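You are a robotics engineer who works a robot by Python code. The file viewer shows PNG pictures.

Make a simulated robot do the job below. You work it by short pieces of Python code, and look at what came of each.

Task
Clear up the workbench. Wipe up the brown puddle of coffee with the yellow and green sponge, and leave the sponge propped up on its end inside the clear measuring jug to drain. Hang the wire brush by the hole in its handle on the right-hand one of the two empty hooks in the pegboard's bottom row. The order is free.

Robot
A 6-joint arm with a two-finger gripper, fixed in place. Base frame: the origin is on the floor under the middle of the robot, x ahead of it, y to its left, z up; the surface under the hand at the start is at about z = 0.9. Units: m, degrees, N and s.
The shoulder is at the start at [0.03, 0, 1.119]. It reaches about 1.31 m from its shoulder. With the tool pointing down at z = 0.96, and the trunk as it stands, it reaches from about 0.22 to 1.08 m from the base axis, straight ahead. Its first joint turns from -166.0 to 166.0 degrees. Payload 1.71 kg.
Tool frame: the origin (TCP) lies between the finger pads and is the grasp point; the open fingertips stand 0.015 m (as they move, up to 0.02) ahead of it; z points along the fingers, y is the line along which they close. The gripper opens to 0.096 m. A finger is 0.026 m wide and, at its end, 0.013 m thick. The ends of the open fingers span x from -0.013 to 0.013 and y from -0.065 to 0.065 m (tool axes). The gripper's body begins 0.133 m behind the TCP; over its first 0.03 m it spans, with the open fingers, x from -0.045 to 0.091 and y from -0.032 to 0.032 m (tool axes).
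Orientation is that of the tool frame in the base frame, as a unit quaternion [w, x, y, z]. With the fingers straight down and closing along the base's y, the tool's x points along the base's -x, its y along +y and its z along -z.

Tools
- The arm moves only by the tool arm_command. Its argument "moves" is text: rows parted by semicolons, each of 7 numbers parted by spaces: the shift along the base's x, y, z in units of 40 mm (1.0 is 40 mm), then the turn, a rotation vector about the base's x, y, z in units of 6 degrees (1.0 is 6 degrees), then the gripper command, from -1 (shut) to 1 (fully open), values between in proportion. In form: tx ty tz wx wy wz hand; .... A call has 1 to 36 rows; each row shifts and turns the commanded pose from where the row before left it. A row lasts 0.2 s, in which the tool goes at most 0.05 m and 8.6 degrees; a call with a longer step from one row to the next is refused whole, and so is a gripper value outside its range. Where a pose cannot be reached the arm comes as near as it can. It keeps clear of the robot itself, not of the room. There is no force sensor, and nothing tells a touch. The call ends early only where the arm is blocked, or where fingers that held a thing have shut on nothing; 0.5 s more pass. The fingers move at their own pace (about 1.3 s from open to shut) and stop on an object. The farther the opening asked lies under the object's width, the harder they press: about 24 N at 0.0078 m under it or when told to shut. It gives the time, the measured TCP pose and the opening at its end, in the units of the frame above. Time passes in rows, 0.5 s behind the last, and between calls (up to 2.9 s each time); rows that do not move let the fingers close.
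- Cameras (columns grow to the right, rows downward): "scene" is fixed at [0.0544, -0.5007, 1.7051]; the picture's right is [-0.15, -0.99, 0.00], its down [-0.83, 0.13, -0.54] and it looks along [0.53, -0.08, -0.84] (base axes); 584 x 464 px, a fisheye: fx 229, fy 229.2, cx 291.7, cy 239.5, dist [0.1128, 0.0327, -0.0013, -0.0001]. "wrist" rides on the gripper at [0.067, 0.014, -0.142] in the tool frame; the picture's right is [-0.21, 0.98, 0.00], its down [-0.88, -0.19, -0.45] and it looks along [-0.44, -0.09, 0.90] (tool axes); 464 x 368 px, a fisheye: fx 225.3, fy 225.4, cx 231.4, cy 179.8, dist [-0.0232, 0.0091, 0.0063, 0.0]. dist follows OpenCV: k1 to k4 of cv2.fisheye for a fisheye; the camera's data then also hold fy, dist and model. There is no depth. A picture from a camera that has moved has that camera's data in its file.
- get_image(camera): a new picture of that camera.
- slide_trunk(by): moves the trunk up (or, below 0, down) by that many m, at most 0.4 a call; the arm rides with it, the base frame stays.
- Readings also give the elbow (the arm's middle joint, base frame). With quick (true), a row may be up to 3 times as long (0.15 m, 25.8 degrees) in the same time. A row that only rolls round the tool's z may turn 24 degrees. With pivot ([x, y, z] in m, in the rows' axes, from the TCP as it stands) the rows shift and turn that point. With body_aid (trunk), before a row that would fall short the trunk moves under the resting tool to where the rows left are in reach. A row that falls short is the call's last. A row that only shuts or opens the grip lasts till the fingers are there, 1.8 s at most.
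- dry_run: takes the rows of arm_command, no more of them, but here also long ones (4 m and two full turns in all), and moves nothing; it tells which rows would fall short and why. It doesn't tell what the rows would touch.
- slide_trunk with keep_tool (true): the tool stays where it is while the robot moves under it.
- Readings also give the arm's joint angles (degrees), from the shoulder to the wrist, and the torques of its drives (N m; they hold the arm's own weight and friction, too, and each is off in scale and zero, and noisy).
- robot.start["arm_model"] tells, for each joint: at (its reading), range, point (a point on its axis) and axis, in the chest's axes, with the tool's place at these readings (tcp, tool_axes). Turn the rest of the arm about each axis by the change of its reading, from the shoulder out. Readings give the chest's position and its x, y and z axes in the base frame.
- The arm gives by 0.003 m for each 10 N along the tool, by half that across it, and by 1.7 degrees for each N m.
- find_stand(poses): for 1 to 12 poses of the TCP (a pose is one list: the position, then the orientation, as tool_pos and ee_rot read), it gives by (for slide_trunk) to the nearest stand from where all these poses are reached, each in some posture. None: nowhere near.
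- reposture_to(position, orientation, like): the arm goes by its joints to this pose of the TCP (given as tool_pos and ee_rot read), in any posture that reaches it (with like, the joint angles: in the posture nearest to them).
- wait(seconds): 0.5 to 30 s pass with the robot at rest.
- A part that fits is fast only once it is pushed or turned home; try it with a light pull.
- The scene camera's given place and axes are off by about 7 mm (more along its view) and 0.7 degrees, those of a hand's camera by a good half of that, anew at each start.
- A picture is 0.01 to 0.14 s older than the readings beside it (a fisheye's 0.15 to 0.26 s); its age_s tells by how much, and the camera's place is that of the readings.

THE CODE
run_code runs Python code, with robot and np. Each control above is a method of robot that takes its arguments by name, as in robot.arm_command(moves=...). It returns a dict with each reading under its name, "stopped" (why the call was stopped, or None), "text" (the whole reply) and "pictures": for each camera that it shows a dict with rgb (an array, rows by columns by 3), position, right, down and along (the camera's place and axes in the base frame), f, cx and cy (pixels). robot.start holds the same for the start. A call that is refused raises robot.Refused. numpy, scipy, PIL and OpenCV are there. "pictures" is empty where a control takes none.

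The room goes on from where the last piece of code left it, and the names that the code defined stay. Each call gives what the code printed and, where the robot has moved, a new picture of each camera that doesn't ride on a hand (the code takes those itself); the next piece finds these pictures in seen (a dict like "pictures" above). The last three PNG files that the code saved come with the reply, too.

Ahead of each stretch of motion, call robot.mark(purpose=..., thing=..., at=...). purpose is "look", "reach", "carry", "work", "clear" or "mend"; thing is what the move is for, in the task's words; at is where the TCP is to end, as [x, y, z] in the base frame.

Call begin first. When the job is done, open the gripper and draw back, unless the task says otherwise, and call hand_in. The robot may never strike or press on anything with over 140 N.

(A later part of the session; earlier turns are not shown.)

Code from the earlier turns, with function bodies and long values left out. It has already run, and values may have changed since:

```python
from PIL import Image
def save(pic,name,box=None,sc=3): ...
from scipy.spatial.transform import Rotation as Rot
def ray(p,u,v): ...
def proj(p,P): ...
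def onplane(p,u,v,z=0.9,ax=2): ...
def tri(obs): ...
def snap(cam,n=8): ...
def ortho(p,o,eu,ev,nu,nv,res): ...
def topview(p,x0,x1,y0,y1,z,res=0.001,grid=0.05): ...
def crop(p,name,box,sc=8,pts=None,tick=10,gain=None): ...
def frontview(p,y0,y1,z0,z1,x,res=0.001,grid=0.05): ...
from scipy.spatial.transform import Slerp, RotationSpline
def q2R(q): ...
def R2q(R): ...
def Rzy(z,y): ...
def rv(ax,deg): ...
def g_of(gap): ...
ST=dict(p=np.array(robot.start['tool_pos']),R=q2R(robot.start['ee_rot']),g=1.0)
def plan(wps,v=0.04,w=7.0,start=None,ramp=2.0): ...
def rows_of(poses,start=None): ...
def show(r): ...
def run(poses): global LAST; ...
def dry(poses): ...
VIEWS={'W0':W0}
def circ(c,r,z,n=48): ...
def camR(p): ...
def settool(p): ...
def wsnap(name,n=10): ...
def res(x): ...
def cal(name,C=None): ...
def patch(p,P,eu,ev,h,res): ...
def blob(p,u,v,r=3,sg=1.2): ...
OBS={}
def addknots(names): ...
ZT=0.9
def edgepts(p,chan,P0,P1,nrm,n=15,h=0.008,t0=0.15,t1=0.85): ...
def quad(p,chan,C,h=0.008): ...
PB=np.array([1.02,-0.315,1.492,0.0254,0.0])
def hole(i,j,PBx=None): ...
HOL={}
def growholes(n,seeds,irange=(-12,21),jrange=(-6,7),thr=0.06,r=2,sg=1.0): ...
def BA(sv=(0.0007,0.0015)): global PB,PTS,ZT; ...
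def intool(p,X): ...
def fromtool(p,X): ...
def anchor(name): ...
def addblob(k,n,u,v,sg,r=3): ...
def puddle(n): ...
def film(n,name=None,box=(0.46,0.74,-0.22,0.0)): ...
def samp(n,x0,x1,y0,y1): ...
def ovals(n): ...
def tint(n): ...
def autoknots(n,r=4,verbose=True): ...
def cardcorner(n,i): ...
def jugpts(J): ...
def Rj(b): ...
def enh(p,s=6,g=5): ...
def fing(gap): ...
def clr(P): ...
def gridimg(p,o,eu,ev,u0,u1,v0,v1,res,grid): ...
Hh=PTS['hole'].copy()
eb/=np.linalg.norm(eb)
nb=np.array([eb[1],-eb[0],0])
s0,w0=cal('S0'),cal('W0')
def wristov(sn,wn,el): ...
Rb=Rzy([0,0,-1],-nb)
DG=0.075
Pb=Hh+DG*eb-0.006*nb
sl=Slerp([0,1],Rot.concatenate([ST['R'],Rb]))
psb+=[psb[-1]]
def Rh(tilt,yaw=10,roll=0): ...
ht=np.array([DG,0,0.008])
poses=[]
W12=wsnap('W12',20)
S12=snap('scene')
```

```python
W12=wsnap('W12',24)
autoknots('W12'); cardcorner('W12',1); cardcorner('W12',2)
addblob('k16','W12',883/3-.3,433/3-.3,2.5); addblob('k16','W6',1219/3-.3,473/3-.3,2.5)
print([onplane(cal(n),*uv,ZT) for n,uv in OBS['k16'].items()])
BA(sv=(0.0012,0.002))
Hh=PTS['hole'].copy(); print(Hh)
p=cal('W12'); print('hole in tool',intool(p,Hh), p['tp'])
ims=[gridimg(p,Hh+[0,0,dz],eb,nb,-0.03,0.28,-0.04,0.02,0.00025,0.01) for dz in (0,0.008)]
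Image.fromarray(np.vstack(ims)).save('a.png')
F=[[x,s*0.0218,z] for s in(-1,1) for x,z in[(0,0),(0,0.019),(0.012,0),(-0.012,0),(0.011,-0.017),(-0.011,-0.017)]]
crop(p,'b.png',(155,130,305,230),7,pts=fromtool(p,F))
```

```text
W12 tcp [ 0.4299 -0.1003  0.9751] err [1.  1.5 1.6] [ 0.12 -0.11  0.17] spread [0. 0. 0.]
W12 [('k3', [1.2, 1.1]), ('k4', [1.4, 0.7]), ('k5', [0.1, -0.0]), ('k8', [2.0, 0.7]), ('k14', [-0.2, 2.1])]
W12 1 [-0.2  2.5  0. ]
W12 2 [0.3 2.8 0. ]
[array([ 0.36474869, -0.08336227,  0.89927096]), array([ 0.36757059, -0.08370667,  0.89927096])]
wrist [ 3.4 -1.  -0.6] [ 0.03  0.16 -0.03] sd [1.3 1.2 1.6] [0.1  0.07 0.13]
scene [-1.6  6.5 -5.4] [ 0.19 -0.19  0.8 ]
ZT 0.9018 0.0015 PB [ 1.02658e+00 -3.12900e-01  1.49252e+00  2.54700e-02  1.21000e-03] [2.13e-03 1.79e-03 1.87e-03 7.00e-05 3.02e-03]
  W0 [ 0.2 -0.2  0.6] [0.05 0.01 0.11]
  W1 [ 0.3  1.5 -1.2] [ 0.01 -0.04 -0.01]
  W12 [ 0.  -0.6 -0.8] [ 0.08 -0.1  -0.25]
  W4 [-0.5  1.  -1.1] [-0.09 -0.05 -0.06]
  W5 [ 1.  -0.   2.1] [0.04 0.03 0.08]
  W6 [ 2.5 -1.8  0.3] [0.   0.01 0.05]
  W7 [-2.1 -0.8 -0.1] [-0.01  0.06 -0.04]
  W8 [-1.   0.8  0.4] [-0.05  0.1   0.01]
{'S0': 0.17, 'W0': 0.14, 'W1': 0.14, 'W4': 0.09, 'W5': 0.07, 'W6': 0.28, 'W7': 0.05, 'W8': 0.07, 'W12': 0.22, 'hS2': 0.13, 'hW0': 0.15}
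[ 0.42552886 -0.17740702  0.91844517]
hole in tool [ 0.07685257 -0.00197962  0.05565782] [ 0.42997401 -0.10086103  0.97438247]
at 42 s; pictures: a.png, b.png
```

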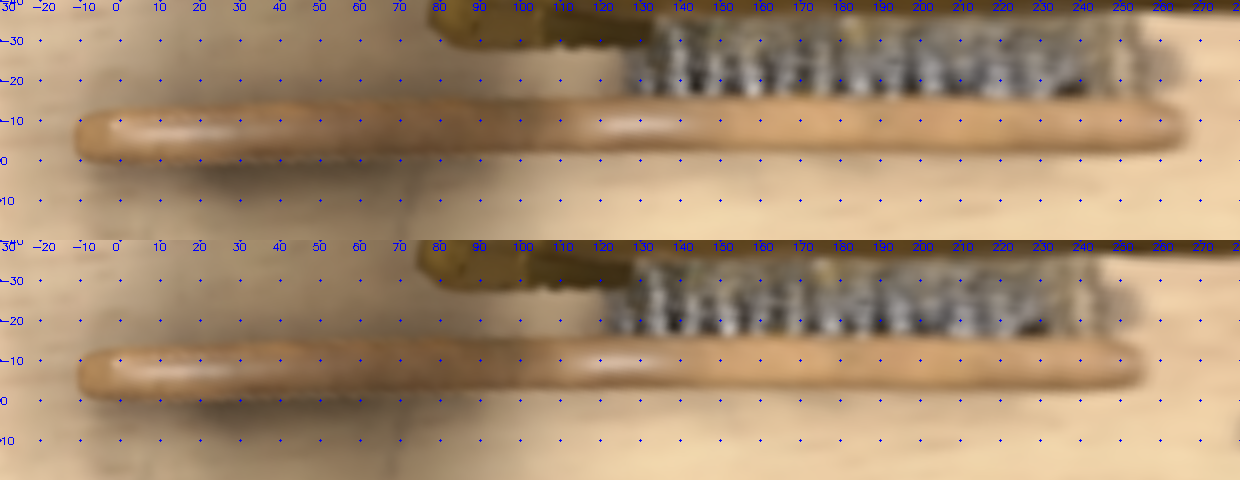

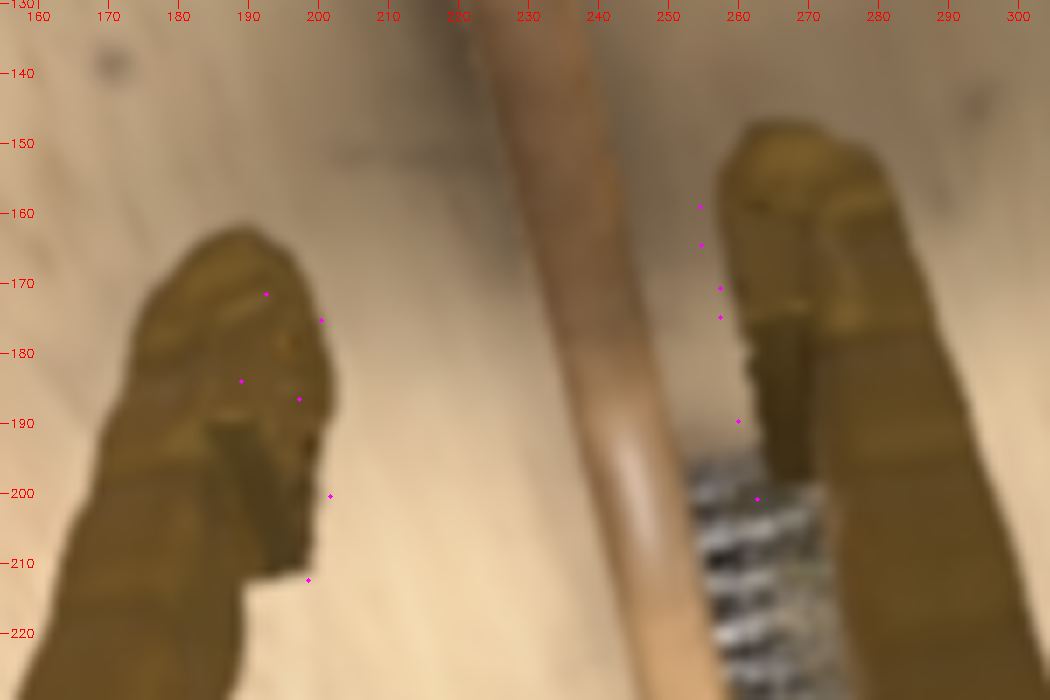

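```python
anchor('W12')
Pb=Hh+DG*eb-0.007*nb; Pb[2]=0.9255
Rb2=rv([0,0,1],0.9)*Rb
robot.mark(purpose='reach',thing='wire brush',at=Pb.tolist())
ps=plan([(Pb,Rb2,g_of(0.034))],v=0.02); ps+=[ps[-1]]
r=run(ps)
W13=wsnap('W13',24)
r=run([(ST['p'],ST['R'],-1.0)])
W14=wsnap('W14',24); S14=snap('scene'); VIEWS['S14']=S14
save(W13,'a.png',None,2.5); save(W14,'b.png',None,2.5)
```

```text
t 43.1 stop None pos [0.4256, -0.1035, 0.9238] err mm [ 0.7 -1.4 -1.7] rot err [-0.08 -0.08 -0.5 ] gap 0.0345
  q [15.4, 12.6, 0.0, 156.8, 0.2, 89.1, -100.9] tau [1.09, -16.43, -0.39, -8.41, -0.14, 0.07, -0.06] elbow [0.1348, -0.0308, 1.6058] chest [0.0181, -0.0005, 1.1182]
W13 tcp [ 0.4261 -0.104   0.9247] err [ 1.2 -2.  -0.8] [ 0.08 -0.16 -0.24] spread [0. 0. 0.]
t 44.0 stop None pos [0.4254, -0.1035, 0.9242] err mm [ 0.5 -1.4 -1.3] rot err [-0.08  0.08 -0.5 ] gap 0.0136
  q [15.4, 12.6, 0.0, 156.7, 0.1, 89.2, -100.9] tau [0.43, -15.72, -0.3, -8.46, -0.05, 0.06, -0.04] elbow [0.1348, -0.0308, 1.6058] chest [0.0178, -0.0004, 1.1182]
W14 tcp [ 0.425  -0.1019  0.926 ] err [0.  0.2 0.5] [-0.05 -0.01 -0.27] spread [0. 0. 0.]
at 44 s; pictures: scene, a.png, b.png
```

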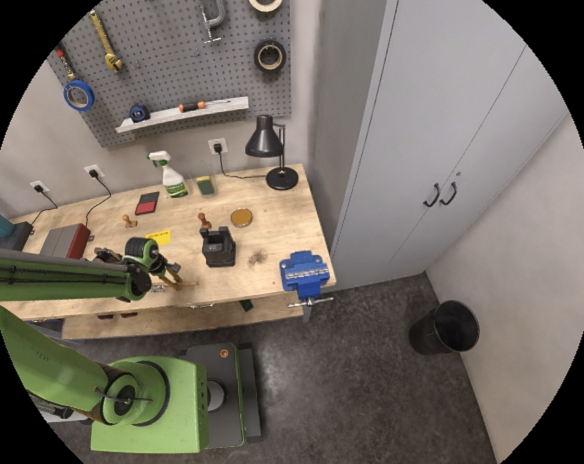

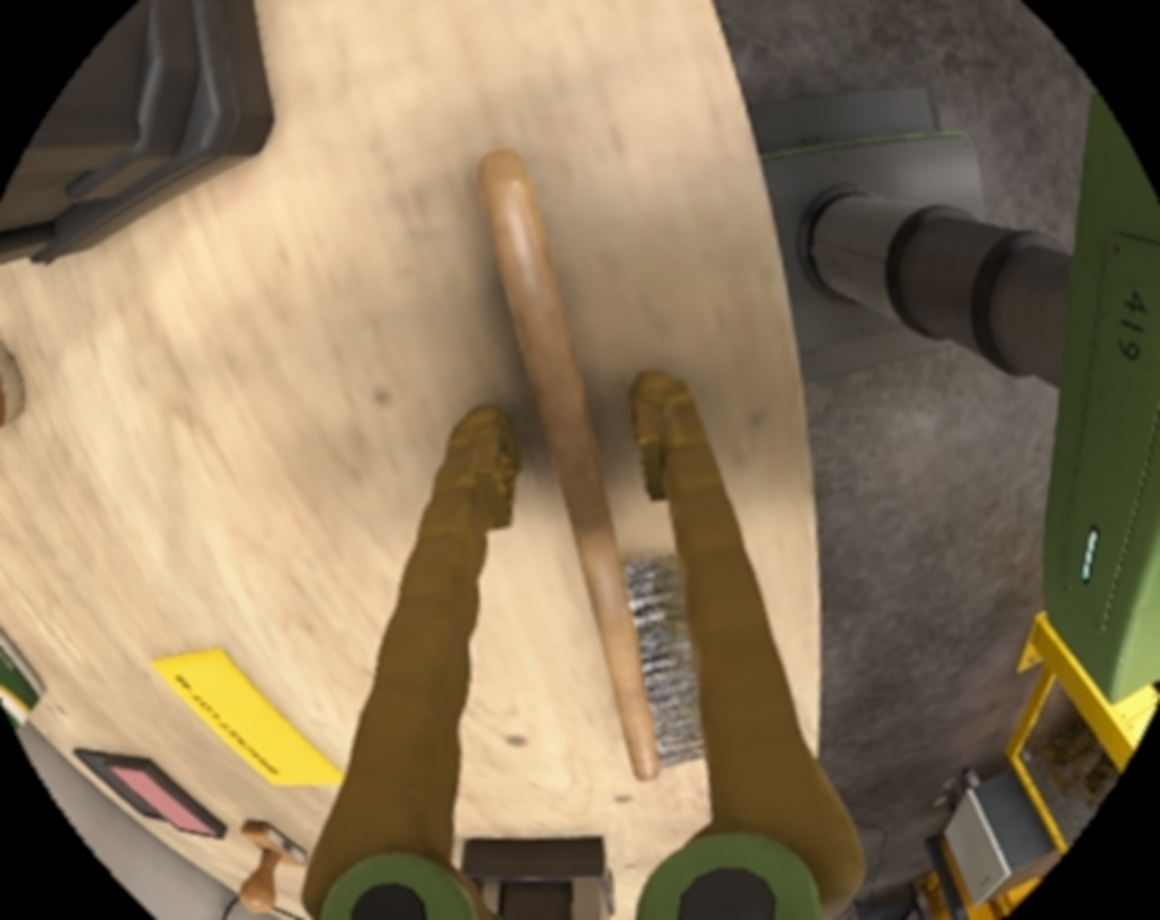

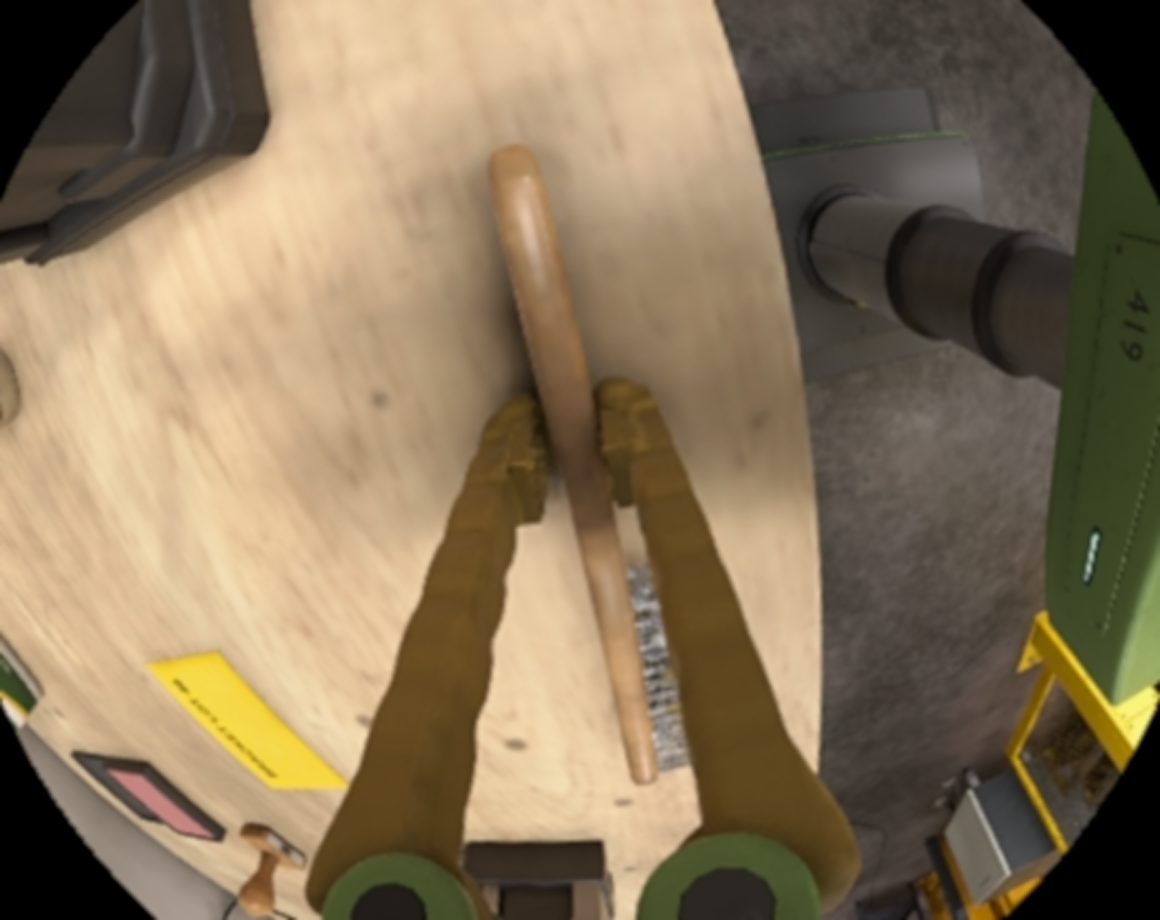

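```python
W14a=W14; W14=wsnap('W14',30); print('changed',np.abs(W14['rgb']-W14a['rgb']).mean())
for n in ['W13','W14']:
    autoknots(n,r=5); cardcorner(n,0); cardcorner(n,1); cardcorner(n,2)
BA(sv=(0.0012,0.002))
Hh=PTS['hole'].copy(); print(Hh,Hh[2]-ZT)
for n in ['W13','W14']:
    p=cal(n); print(n,'hole in tool',np.round(intool(p,Hh),4),'tcp height',p['tp'][2]-ZT)
def toolview(n,z,x0=-0.20,x1=0.11,y0=-0.025,y1=0.035,res=0.00025,g=0.01,e=False):
    p=cal(n); m=p['tR'].as_matrix()
    return gridimg(enh(p,6,2.5) if e else p,fromtool(p,[0,0,z]),m[:,0],m[:,1],x0,x1,y0,y1,res,g)
Image.fromarray(np.vstack([toolview('W13',0.007),toolview('W14',0.007)])).save('a.png')
Image.fromarray(np.hstack([toolview(n,0.007,0.05,0.10,-0.02,0.02,0.00008,0.005) for n in('W13','W14')])).save('b.png')
```

```text
W14 tcp [ 0.425  -0.1019  0.926 ] err [0.  0.2 0.5] [-0.05 -0.01 -0.27] spread [0. 0. 0.]
changed 1.1885112619471514
W13 [('k3', [-1.5, -1.9]), ('k4', [-1.7, -1.5]), ('k14', [-1.1, -1.5]), ('k16', [-2.3, -1.8])]
W13 0 [ 0.4 -0.9  0. ]
W13 1 [-0.5 -1.9  0. ]
W13 2 [-1.1 -2.   0. ]
W14 [('k3', [-0.4, 0.9]), ('k4', [-0.6, 0.7]), ('k5', [-3.6, 1.4]), ('k14', [-0.4, 1.9]), ('k16', [0.0, 1.9])]
W14 0 [1.  1.2 0. ]
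W14 1 [0.9 1.7 0. ]
W14 2 [1.4 2.1 0. ]
wrist [ 3.8 -0.9 -0.8] [ 0.02  0.17 -0.02] sd [1.2 1.  1.3] [0.09 0.07 0.12]
scene [-2.2  6.6 -5.2] [ 0.2  -0.18  0.81]
ZT 0.9018 0.0012 PB [ 1.02648e+00 -3.12600e-01  1.49237e+00  2.54600e-02  9.20000e-04] [2.00e-03 1.69e-03 1.65e-03 7.00e-05 2.93e-03]
  W0 [ 0.2 -0.2  0. ] [0.04 0.02 0.1 ]
  W1 [ 0.5  1.4 -1.4] [-0.01 -0.07 -0.02]
  W12 [ 0.3 -0.3 -1.1] [ 0.06 -0.13 -0.3 ]
  W13 [-1.1  1.   2. ] [0.03 0.17 0.  ]
  W14 [-0.6 -1.3 -0.8] [-0.   -0.08  0.04]
  W4 [-0.1  1.  -1. ] [-0.07 -0.05 -0.07]
  W5 [ 1.3 -0.   2. ] [0.04 0.03 0.08]
  W6 [ 2.8 -1.7  0.4] [0.   0.01 0.05]
  W7 [-1.8 -0.8 -0.1] [-0.01  0.06 -0.03]
  W8 [-0.7  0.8  0.3] [-0.06  0.1   0.01]
{'S0': 0.18, 'W0': 0.14, 'W1': 0.18, 'W4': 0.08, 'W5': 0.06, 'W6': 0.29, 'W7': 0.05, 'W8': 0.07, 'W12': 0.24, 'W13': 0.2, 'W14': 0.61, 'hS2': 0.13, 'hW0': 0.15}
[ 0.42529137 -0.1771772   0.91841631] 0.016577677937756552
W13 hole in tool [ 0.0739 -0.0057  0.0082] tcp height 0.024868971701566323
W14 hole in tool [ 0.0737 -0.0063  0.0069] tcp height 0.02336922866949076
at 44 s; pictures: a.png, b.png
```

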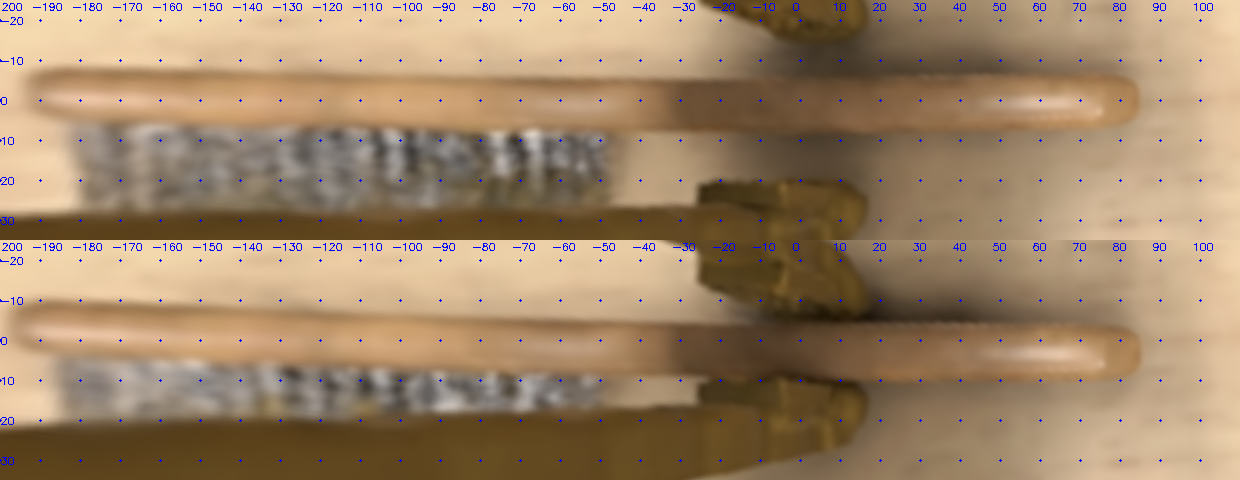

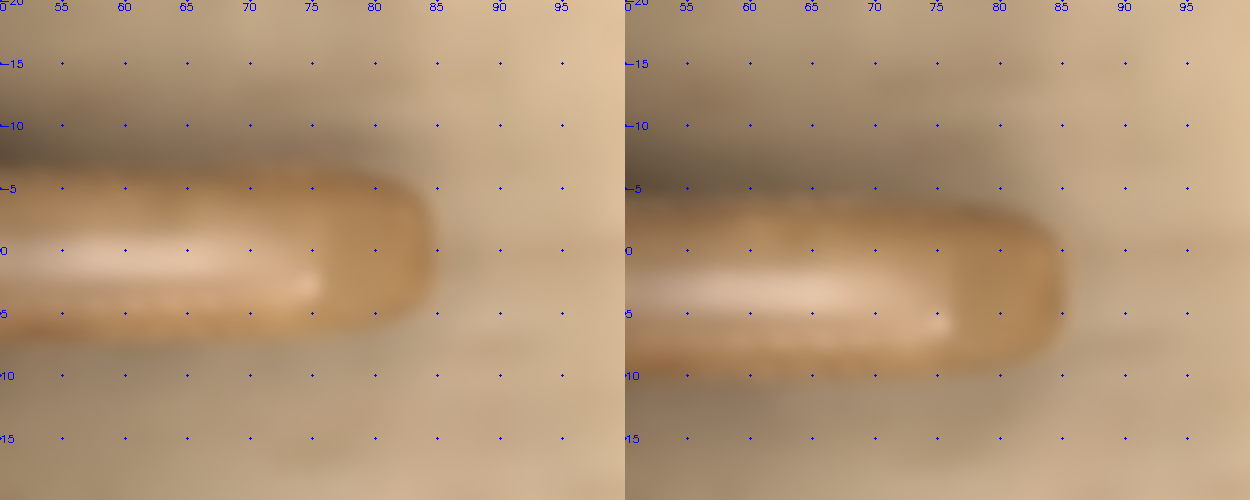

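```python
OBS['k5'].pop('W14',None); OBS['k5'].pop('W12',None); BA(sv=(0.0012,0.002))
for n in ['W13','W14']:
    p=cal(n); print(n,'hole in tool',np.round(intool(p,PTS['hole']),4))
ht=np.array([0.0742,0.0035,0.007])
ST['p']=np.array([0.425,-0.103,0.925])
R1=Rh(33,8,3); H1=np.array([0.85,-0.305,1.53]); P1=H1-R1.apply(ht)
sl=Slerp([0,1],Rot.concatenate([ST['R'],R1]))
ps=plan([([0.44,-0.106,1.0],sl(0.04)),([0.60,-0.19,1.27],sl(0.62)),(P1,R1)],v=0.034,w=7,ramp=3); ps+=[ps[-1]]*2
print(len(ps)); d=dry(ps)
print(np.round([q+Q.apply([-0.19,0,0.02]) for q,Q,g in ps][::2],3))
if 'every row' in d['text']:
    robot.mark(purpose='carry',thing='wire brush',at=[0.94,-0.305,1.43])
    r=run(ps)
    W15=wsnap('W15',30); S15=snap('scene',20); VIEWS['S15']=S15
    save(W15,'a.png',None,3); crop(S15,'b.png',(90,10,240,140),7)
```

```text
wrist [ 3.5 -1.  -0.5] [ 0.02  0.15 -0.02] sd [1.2 1.  1.3] [0.09 0.07 0.12]
scene [-1.8  6.6 -5.1] [ 0.2  -0.19  0.81]
ZT 0.9018 0.0012 PB [ 1.02654e+00 -3.12860e-01  1.49234e+00  2.54600e-02  1.04000e-03] [2.01e-03 1.70e-03 1.65e-03 7.00e-05 2.93e-03]
  W0 [ 0.2 -0.2  0.4] [0.05 0.01 0.11]
  W1 [ 0.4  1.4 -1.3] [ 0.01 -0.04 -0.02]
  W12 [ 0.5 -0.3 -1.4] [ 0.02 -0.18 -0.28]
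  W13 [-0.9  1.   1.9] [0.04 0.16 0.01]
  W14 [-0.2 -1.2 -1. ] [ 0.03 -0.09  0.01]
  W4 [-0.4  1.  -1. ] [-0.08 -0.05 -0.07]
  W5 [ 1.1 -0.   2.1] [0.04 0.03 0.08]
  W6 [ 2.8 -1.8  0.3] [-0.01  0.    0.06]
  W7 [-2.  -0.8 -0. ] [-0.01  0.06 -0.03]
  W8 [-0.9  0.8  0.4] [-0.05  0.09  0.01]
{'S0': 0.15, 'W0': 0.13, 'W1': 0.13, 'W4': 0.08, 'W5': 0.06, 'W6': 0.28, 'W7': 0.05, 'W8': 0.07, 'W12': 0.18, 'W13': 0.2, 'W14': 0.12, 'hS2': 0.13, 'hW0': 0.15}
W13 hole in tool [ 0.074  -0.0059  0.0081]
W14 hole in tool [ 0.0739 -0.0064  0.0066]
26
every row is in reach
[[ 0.439  0.086  0.914]
 [ 0.446  0.083  0.958]
 [ 0.453  0.07   0.992]
 [ 0.465  0.044  1.021]
 [ 0.483  0.008  1.049]
 [ 0.503 -0.034  1.079]
 [ 0.526 -0.081  1.112]
 [ 0.555 -0.125  1.15 ]
 [ 0.589 -0.168  1.189]
 [ 0.626 -0.213  1.229]
 [ 0.666 -0.259  1.268]
 [ 0.702 -0.296  1.3  ]
 [ 0.709 -0.304  1.306]]
t 49.4 stop None pos [0.8104, -0.2984, 1.4666] err mm [-1.1 -4.7 -0.5] rot err [ 0.05 -0.61  0.38] gap 0.0131
  q [3.7, 21.0, 0.0, 99.5, -83.2, 80.7, -122.4] tau [0.56, -31.33, -0.17, -18.45, -1.53, -0.05, -0.07] elbow [0.2107, -0.012, 1.5825] chest [0.018, -0.0004, 1.1182]
W15 tcp [ 0.8088 -0.2957  1.4653] err [-2.7 -2.  -1.8] [ 0.19 -0.46  0.39] spread [0. 0. 0.]
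at 49 s; pictures: scene, a.png, b.png
```

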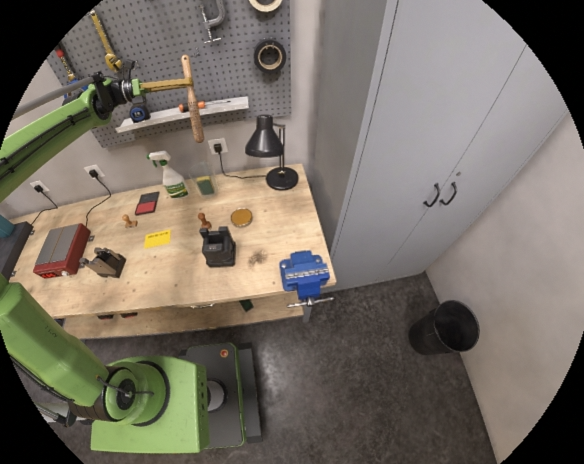

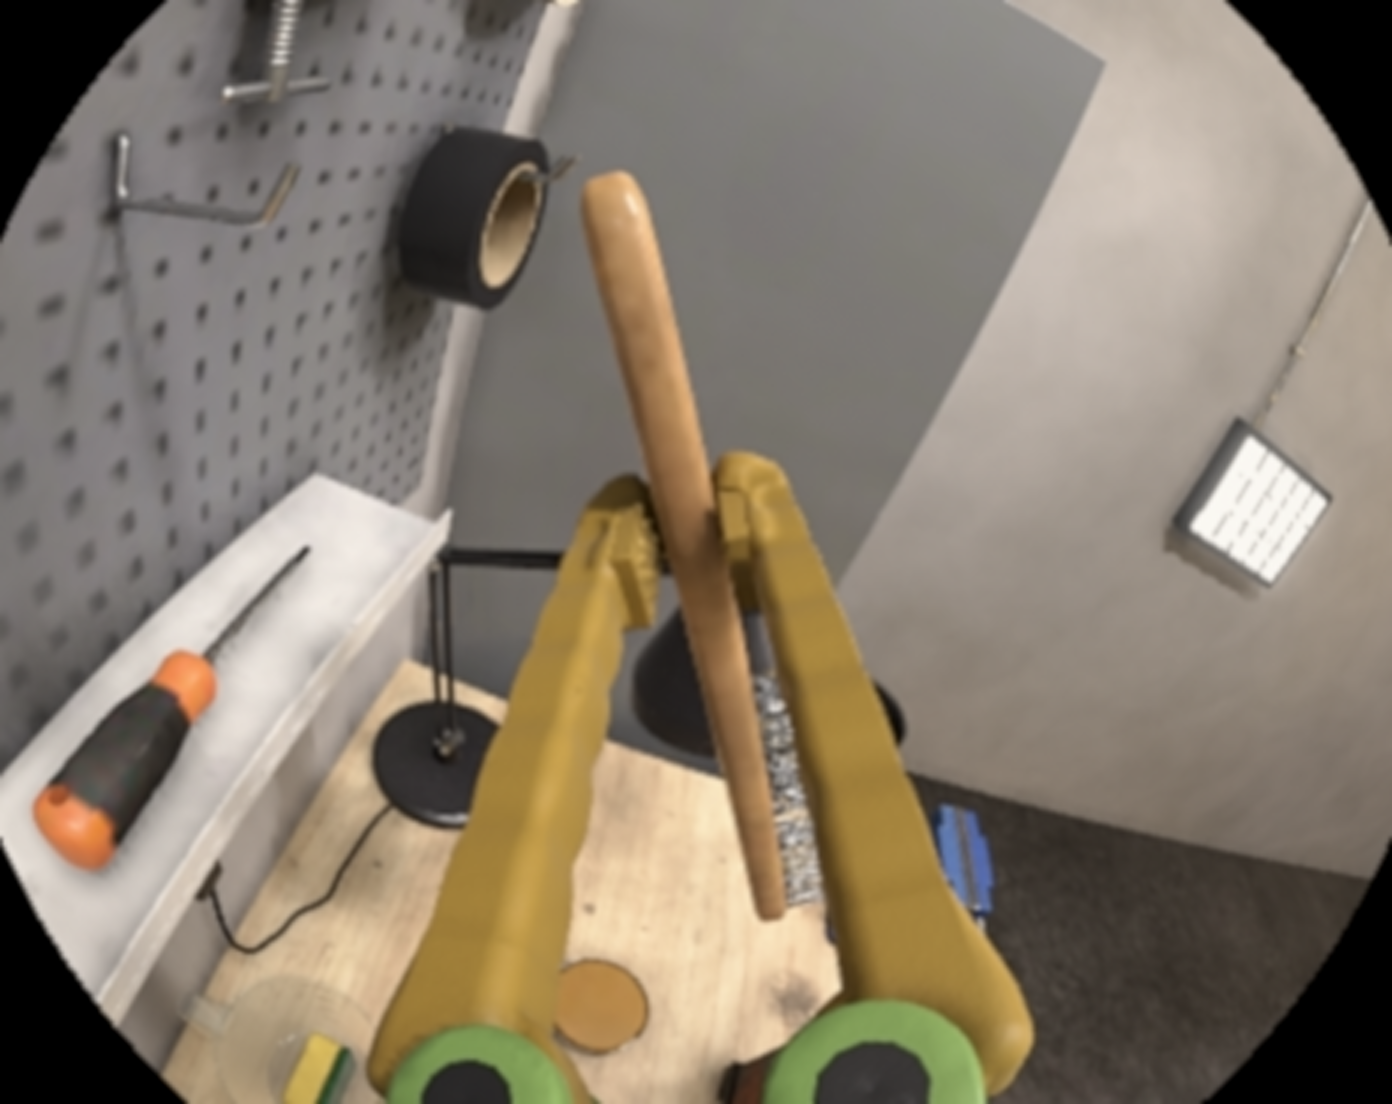

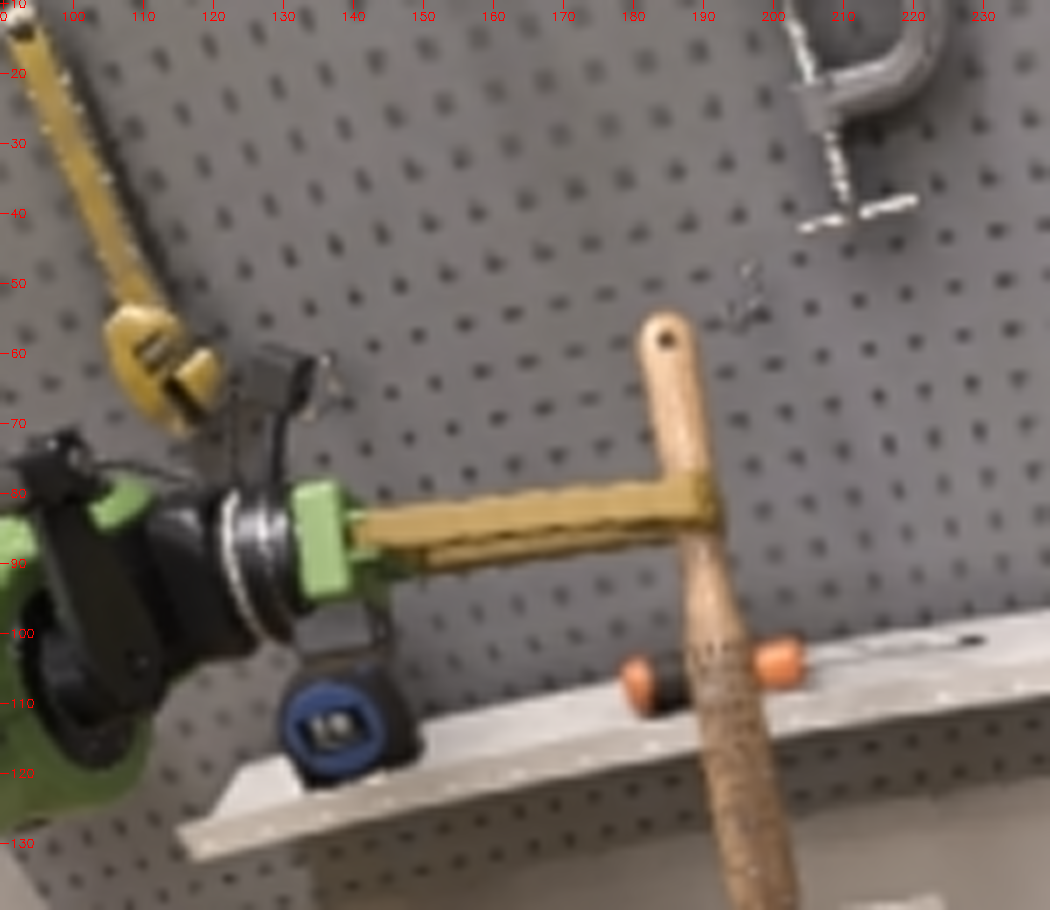

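```python
W15=wsnap('W15',30); S15=snap('scene',30); VIEWS['S15']=S15
def holes_by_proj(n,irange=(-9,4),jrange=(-6,5),r=3,maxd=3.5,thr=0.04):
    p=cal(n); f={}
    for i in range(irange[0],irange[1]+1):
        for j in range(jrange[0],jrange[1]+1):
            if i==0 and j in(0,1): continue
            X=hole(i,j); uv=proj(p,X); d=np.linalg.norm(X-p['position'])
            if np.linalg.norm(uv-[p['cx'],p['cy']])>238 or np.linalg.norm(proj(p,hole(i-1,j))-uv)<5: continue
            b=blob(p,*uv,r=r,sg=max(1.1,0.0016*225/d))
            if b and b[2]>thr and np.linalg.norm(np.array(b[:2])-uv)<maxd:
                w=p['rgb'][max(int(b[1])-5,0):int(b[1])+6,max(int(b[0])-5,0):int(b[0])+6]; g=w.mean(2)
                if np.abs(w[...,0]-w[...,2]).max()<18 and g.max()<np.median(g)*1.2 and np.linalg.norm(proj(p,HOOKL)-b[:2],axis=1).min()>7: f[(i,j)]=np.array(b[:2])
    HOL[n]=f; ij=np.array(list(f)); e=np.array(list(f.values()))-proj(p,hole(ij[:,0],ij[:,1])); print(n,len(f),'mean',e.mean(0),'sd',e.std(0))
def polyl(V,n=20): return np.vstack([np.linspace(V[i],V[i+1],n) for i in range(len(V)-1)])
HOOKL=polyl(np.array([[1.024,PB[1],1.517],[1.024,PB[1],1.497],[0.96,PB[1],1.502],[0.945,PB[1],1.517]]))
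p=cal('W15')
I,J=np.meshgrid(np.arange(-9,4),np.arange(-6,5))
crop(p,'a.png',(0,0,170,150),7,pts=np.vstack([hole(I.ravel(),J.ravel()),HOOKL[::4]]))
Image.fromarray(gridimg(p,[0,PB[1],0],[-1,0,0],[0,0,-1],-1.04,-0.92,-1.54,-1.47,0.0001,0.005)).save('b.png')
Image.fromarray(np.vstack([toolview('W14',0.007),toolview('W15',0.007)])).save('c.png')
b=blob(S15,184.6,58,2,1.0); print(b, proj(cal('S15'),fromtool(p,ht+[0,0.0065,0])))
```

```text
W15 tcp [ 0.8088 -0.2957  1.4653] err [-2.7 -2.  -1.8] [ 0.19 -0.46  0.39] spread [0. 0. 0.]
(np.float64(184.98068205135112), np.float64(58.169890529025004), np.float32(0.17181778)) [185.33758269  57.30647401]
at 49 s; pictures: a.png, b.png, c.png
```

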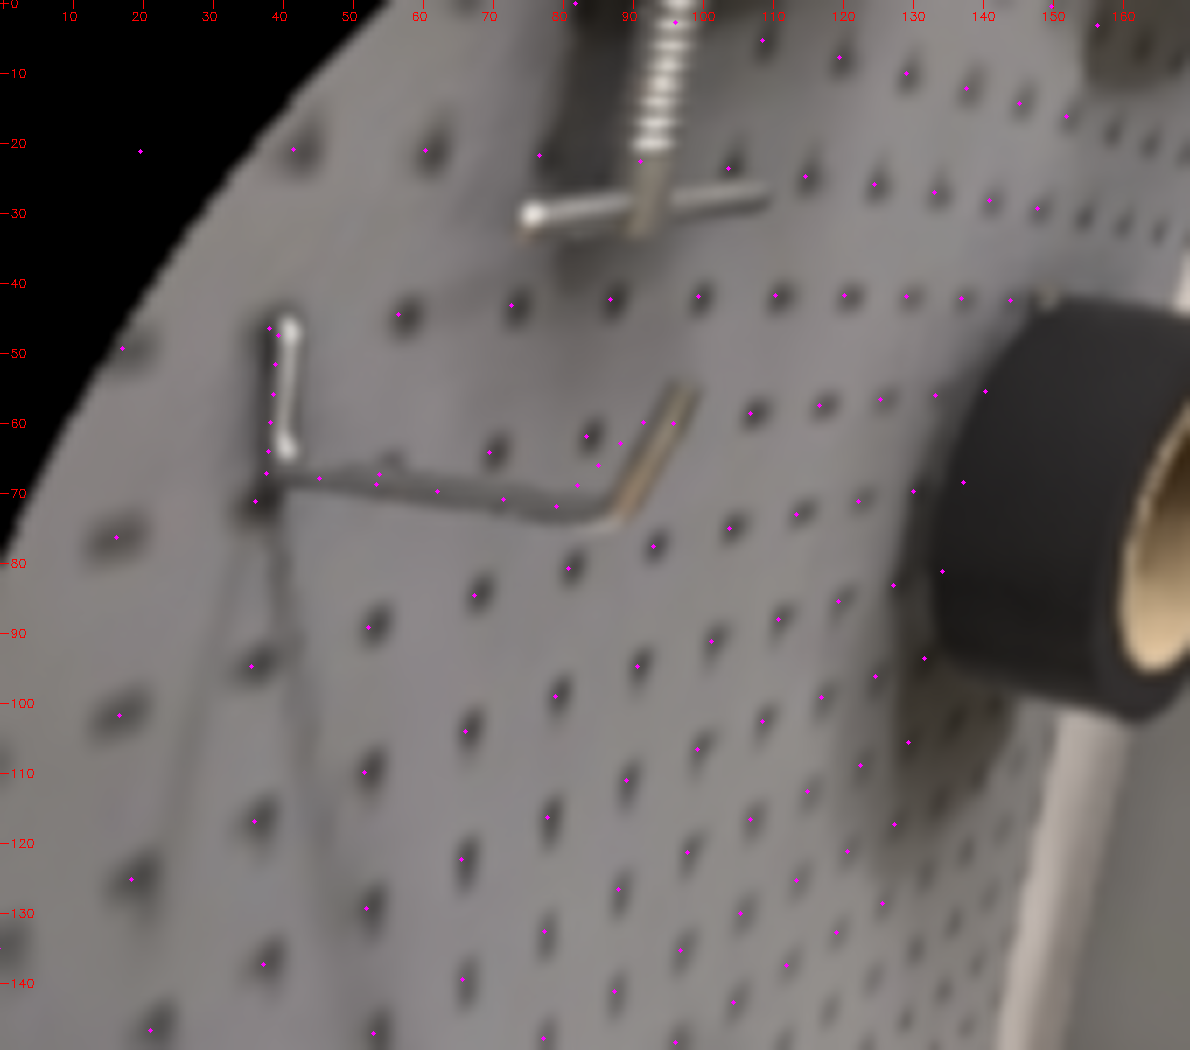

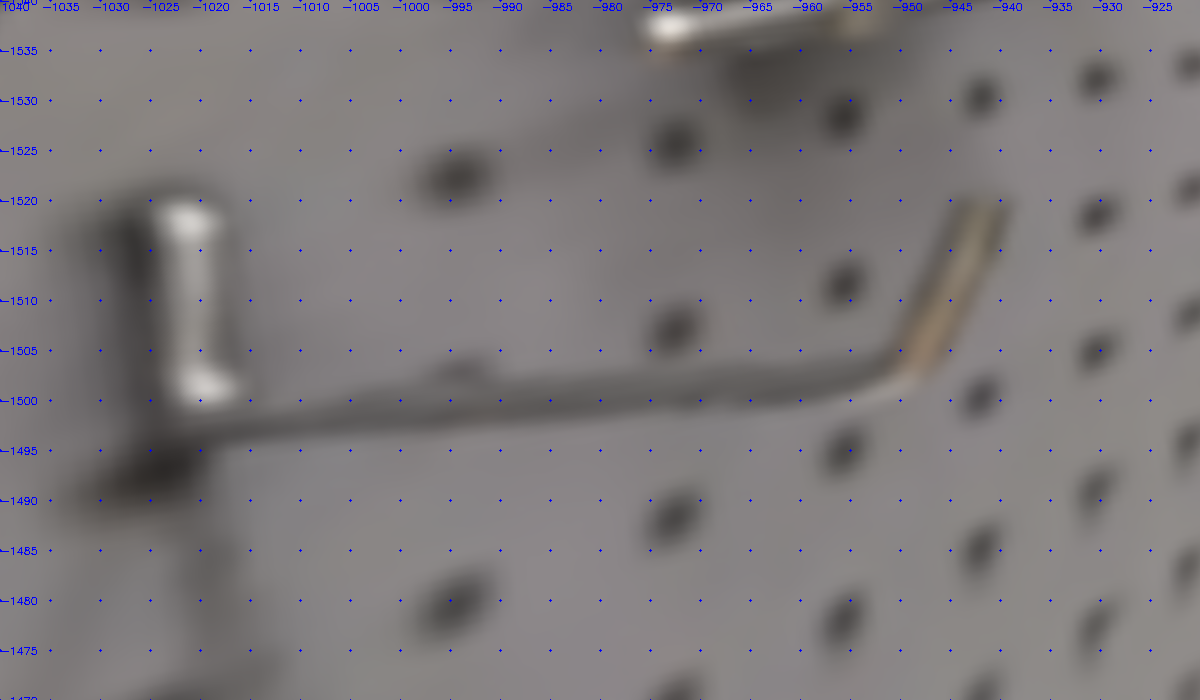

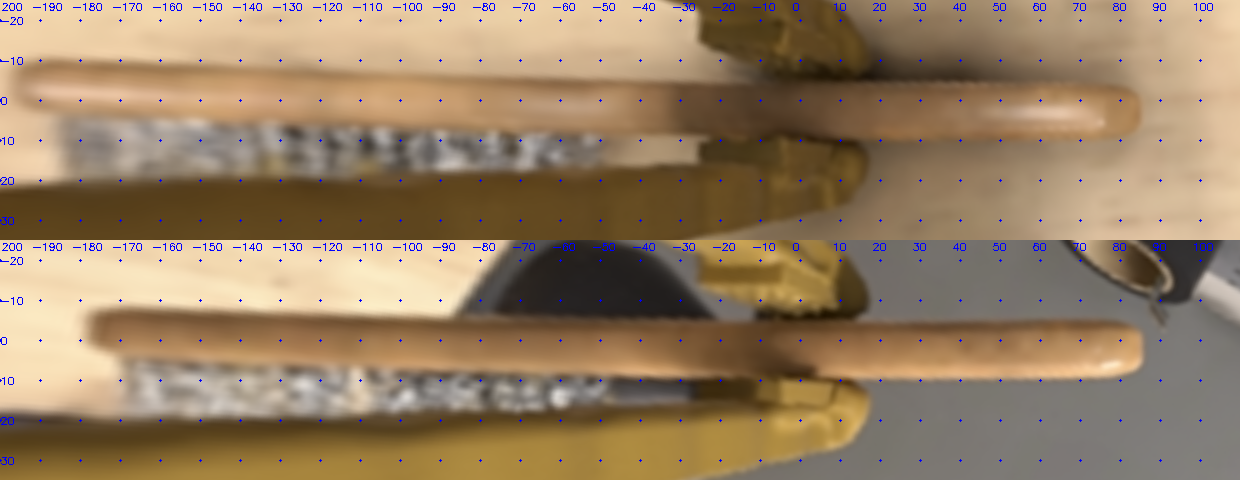

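```python
HOOKL=polyl(np.array([[1.022,PB[1],1.518],[1.022,PB[1],1.497],[0.95,PB[1],1.503],[0.9415,PB[1],1.52]]))
holes_by_proj('W15'); autoknots('W15')
BA(sv=(0.0012,0.002))
p=cal('W15')
def holez(sn,wn,seed=None):
    s=cal(sn); w=cal(wn); uv=proj(s,fromtool(w,ht+[0,0.005,0])) if seed is None else seed
    b=blob(s,*uv,2,1.0); o=intool(w,s['position']); d=w['tR'].inv().apply(ray(s,*b[:2]))
    print('scene hole px',np.round(b,2),[np.round(o+d*(y-o[1])/d[1],4).tolist() for y in(0.0025,0.006,0.009)])
holez('S15','W15')
# pivot from the head end's bearing
c=intool(p,p['position']); print('camera in tool',c)
def endbear(x): return np.arctan2(c[0]-x,0.007-c[2])
from scipy.optimize import brentq
def bear(a,zp=0.007):
    e=np.array([-0.176,-0.006]); r_=0.009
    q=np.array([np.cos(a)*e[0]+np.sin(a)*e[1],-np.sin(a)*e[0]+np.cos(a)*e[1]+zp])
    v=np.array([c[0]-q[0],q[1]-c[2]]); return np.arctan2(*v)+np.arcsin(r_/np.linalg.norm(v))
db=endbear(-0.1785)-endbear(-0.1965); a=brentq(lambda a:bear(a)-bear(0)-db,-0.3,0.3)
print('model vs seen',np.degrees([bear(0),endbear(-0.1965)]),'pivot',np.degrees(a),'hole z',0.007-0.0742*np.sin(a))
Image.fromarray(gridimg(enh(p,10,2.5),[0,PB[1],0],[-1,0,0],[0,0,-1],-0.99,-0.93,-1.53,-1.49,0.00005,0.005)).save('a.png')
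s0,w0=cal('S0'),cal('W0')
print('tip',tri([(p,97.5,55),(w0,222.5,336.5),(s0,193.3,53.5)]),'bend',tri([(p,87.5,72.5),(w0,224.3,333),(s0,194.7,56.3)]))
print('shelf lip',tri([(p,451/3,510/3),(s0,248.3,102),(w0,173.5,277.5)]))
```

```text
W15 77 mean [0.69949261 0.15735532] sd [0.2420539  0.32799436]
W15 [('k1', [-0.2, 0.6])]
wrist [ 3.3 -1.  -0.5] [ 0.05  0.18 -0.02] sd [1.1 0.8 1.1] [0.07 0.06 0.09]
scene [-1.6  6.  -5.1] [ 0.19 -0.2   0.78]
ZT 0.9018 0.0011 PB [ 1.02505 -0.31292  1.49287  0.02541  0.0022 ] [1.37e-03 1.25e-03 1.12e-03 5.00e-05 2.10e-03]
  W0 [ 0.2 -0.4  0.3] [ 0.04 -0.01  0.09]
  W1 [ 0.5  1.4 -1.5] [ 0.02 -0.04 -0.01]
  W12 [ 0.4 -0.3 -1.2] [ 0.02 -0.19 -0.29]
  W13 [-0.9  1.   2. ] [0.04 0.15 0.  ]
  W14 [-0.2 -1.2 -0.9] [ 0.03 -0.1   0.01]
  W15 [0.2 0.2 0.2] [-0.1   0.   -0.03]
  W4 [-0.5  0.9 -1.1] [-0.07 -0.05 -0.07]
  W5 [ 1.1 -0.   2. ] [0.04 0.02 0.09]
  W6 [ 2.7 -1.8  0.3] [-0.01 -0.    0.07]
  W7 [-2.  -0.8 -0.1] [-0.01  0.05 -0.03]
  W8 [-1.   0.8  0.3] [-0.05  0.09  0.02]
{'S0': 0.16, 'W0': 0.13, 'W1': 0.14, 'W4': 0.08, 'W5': 0.06, 'W6': 0.28, 'W7': 0.05, 'W8': 0.07, 'W15': 0.12, 'W12': 0.18, 'W13': 0.2, 'W14': 0.12, 'hS2': 0.13, 'hW0': 0.15, 'hW15': 0.25}
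scene hole px [1.8498e+02 5.8170e+01 1.7000e-01] [[0.0743, 0.0025, 0.0049], [0.0731, 0.006, 0.0053], [0.0721, 0.009, 0.0057]]
camera in tool [ 0.0684401   0.01742023 -0.14173865]
model vs seen [61.53960463 60.68993551] pivot 3.2685653292638435 hole z 0.002769391314413245
tip (array([ 0.94216095, -0.3133347 ,  1.51881773]), [array([0.06, 1.11]), array([ 0.14, -0.13]), array([ 0.01, -0.41])]) bend (array([ 0.95089013, -0.3126493 ,  1.50485142]), [array([-0.6 , -1.81]), array([-0.42, -0.18]), array([-0.14,  0.39])])
shelf lip (array([ 0.92795137, -0.47006546,  1.32134224]), [array([-0.2, -0.6]), array([-0.35,  0.57]), array([-0.41,  0.28])])
at 49 s; pictures: a.png
```

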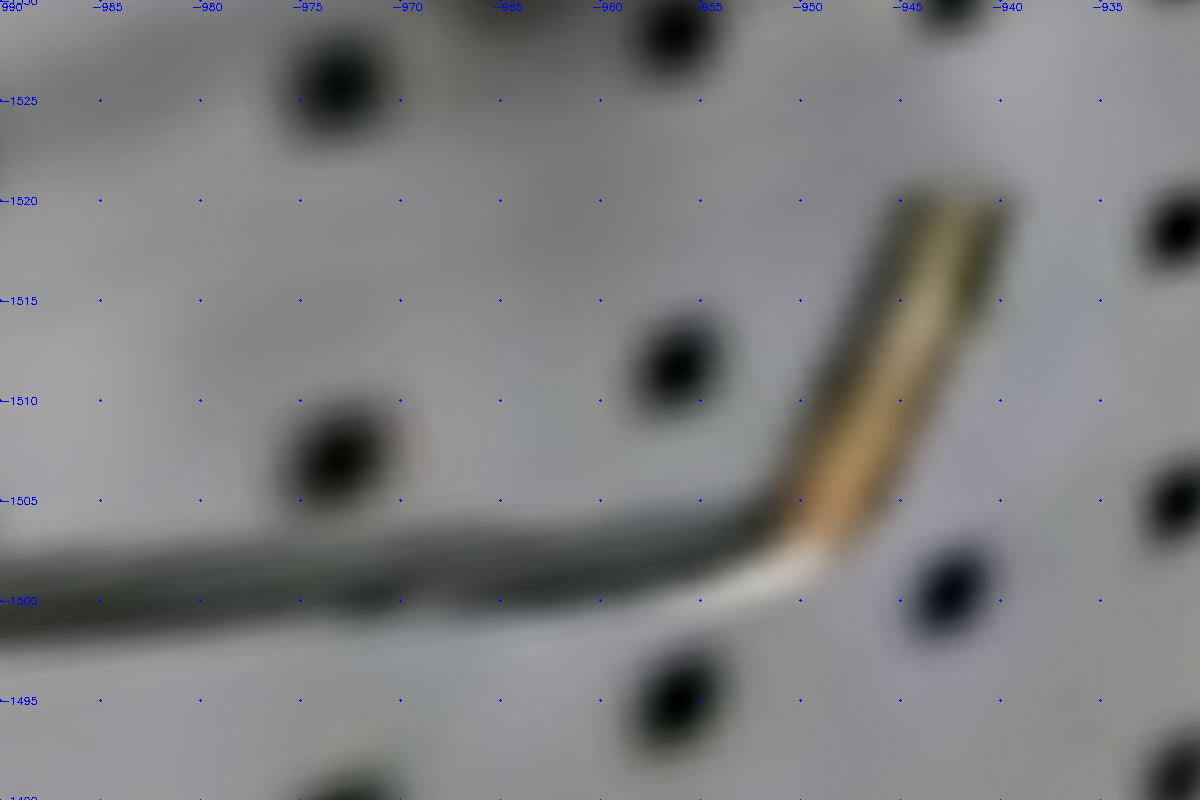

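```python
ht=np.array([0.0745,0.0027,0.004])
def anchorc(n):
    p=cal(n); ST['p']=p['tp'].copy(); ST['R']=p['tR']
def hp(H,t,yaw=0,roll=3,g=None):
    R=Rh(t,yaw,roll); return (np.array(H)-R.apply(ht),R,g)
anchorc('W15'); YH=-0.3131
ps=plan([hp([0.90,-0.311,1.546],52,3),hp([0.9345,YH,1.538],60,0)],v=0.02,w=5); ps+=[ps[-1]]*2
d=dry(ps)
if 'every row' in d['text']:
    robot.mark(purpose='carry',thing='wire brush',at=[0.94,-0.305,1.43])
    r=run(ps)
    W16=wsnap('W16',30); S16=snap('scene',30); VIEWS['S16']=S16
    save(W16,'a.png',None,3); crop(S16,'b.png',(90,10,240,140),7)
```

```text
every row is in reach
t 51.6 stop None pos [0.8738, -0.3066, 1.4978] err mm [ 2.2 -1.4 -0.8] rot err [-0.13 -0.18  0.28] gap 0.0131
  q [3.8, 32.9, 0.0, 92.6, -88.7, 88.6, -149.0] tau [0.75, -37.98, -0.32, -19.1, -1.68, 0.12, -0.05] elbow [0.3006, -0.0169, 1.538] chest [0.018, 0.0014, 1.1187]
W16 tcp [ 0.8728 -0.3053  1.4968] err [ 1.2 -0.1 -1.8] [0.07 0.03 0.19] spread [0. 0. 0.]
at 52 s; pictures: scene, a.png, b.png
```

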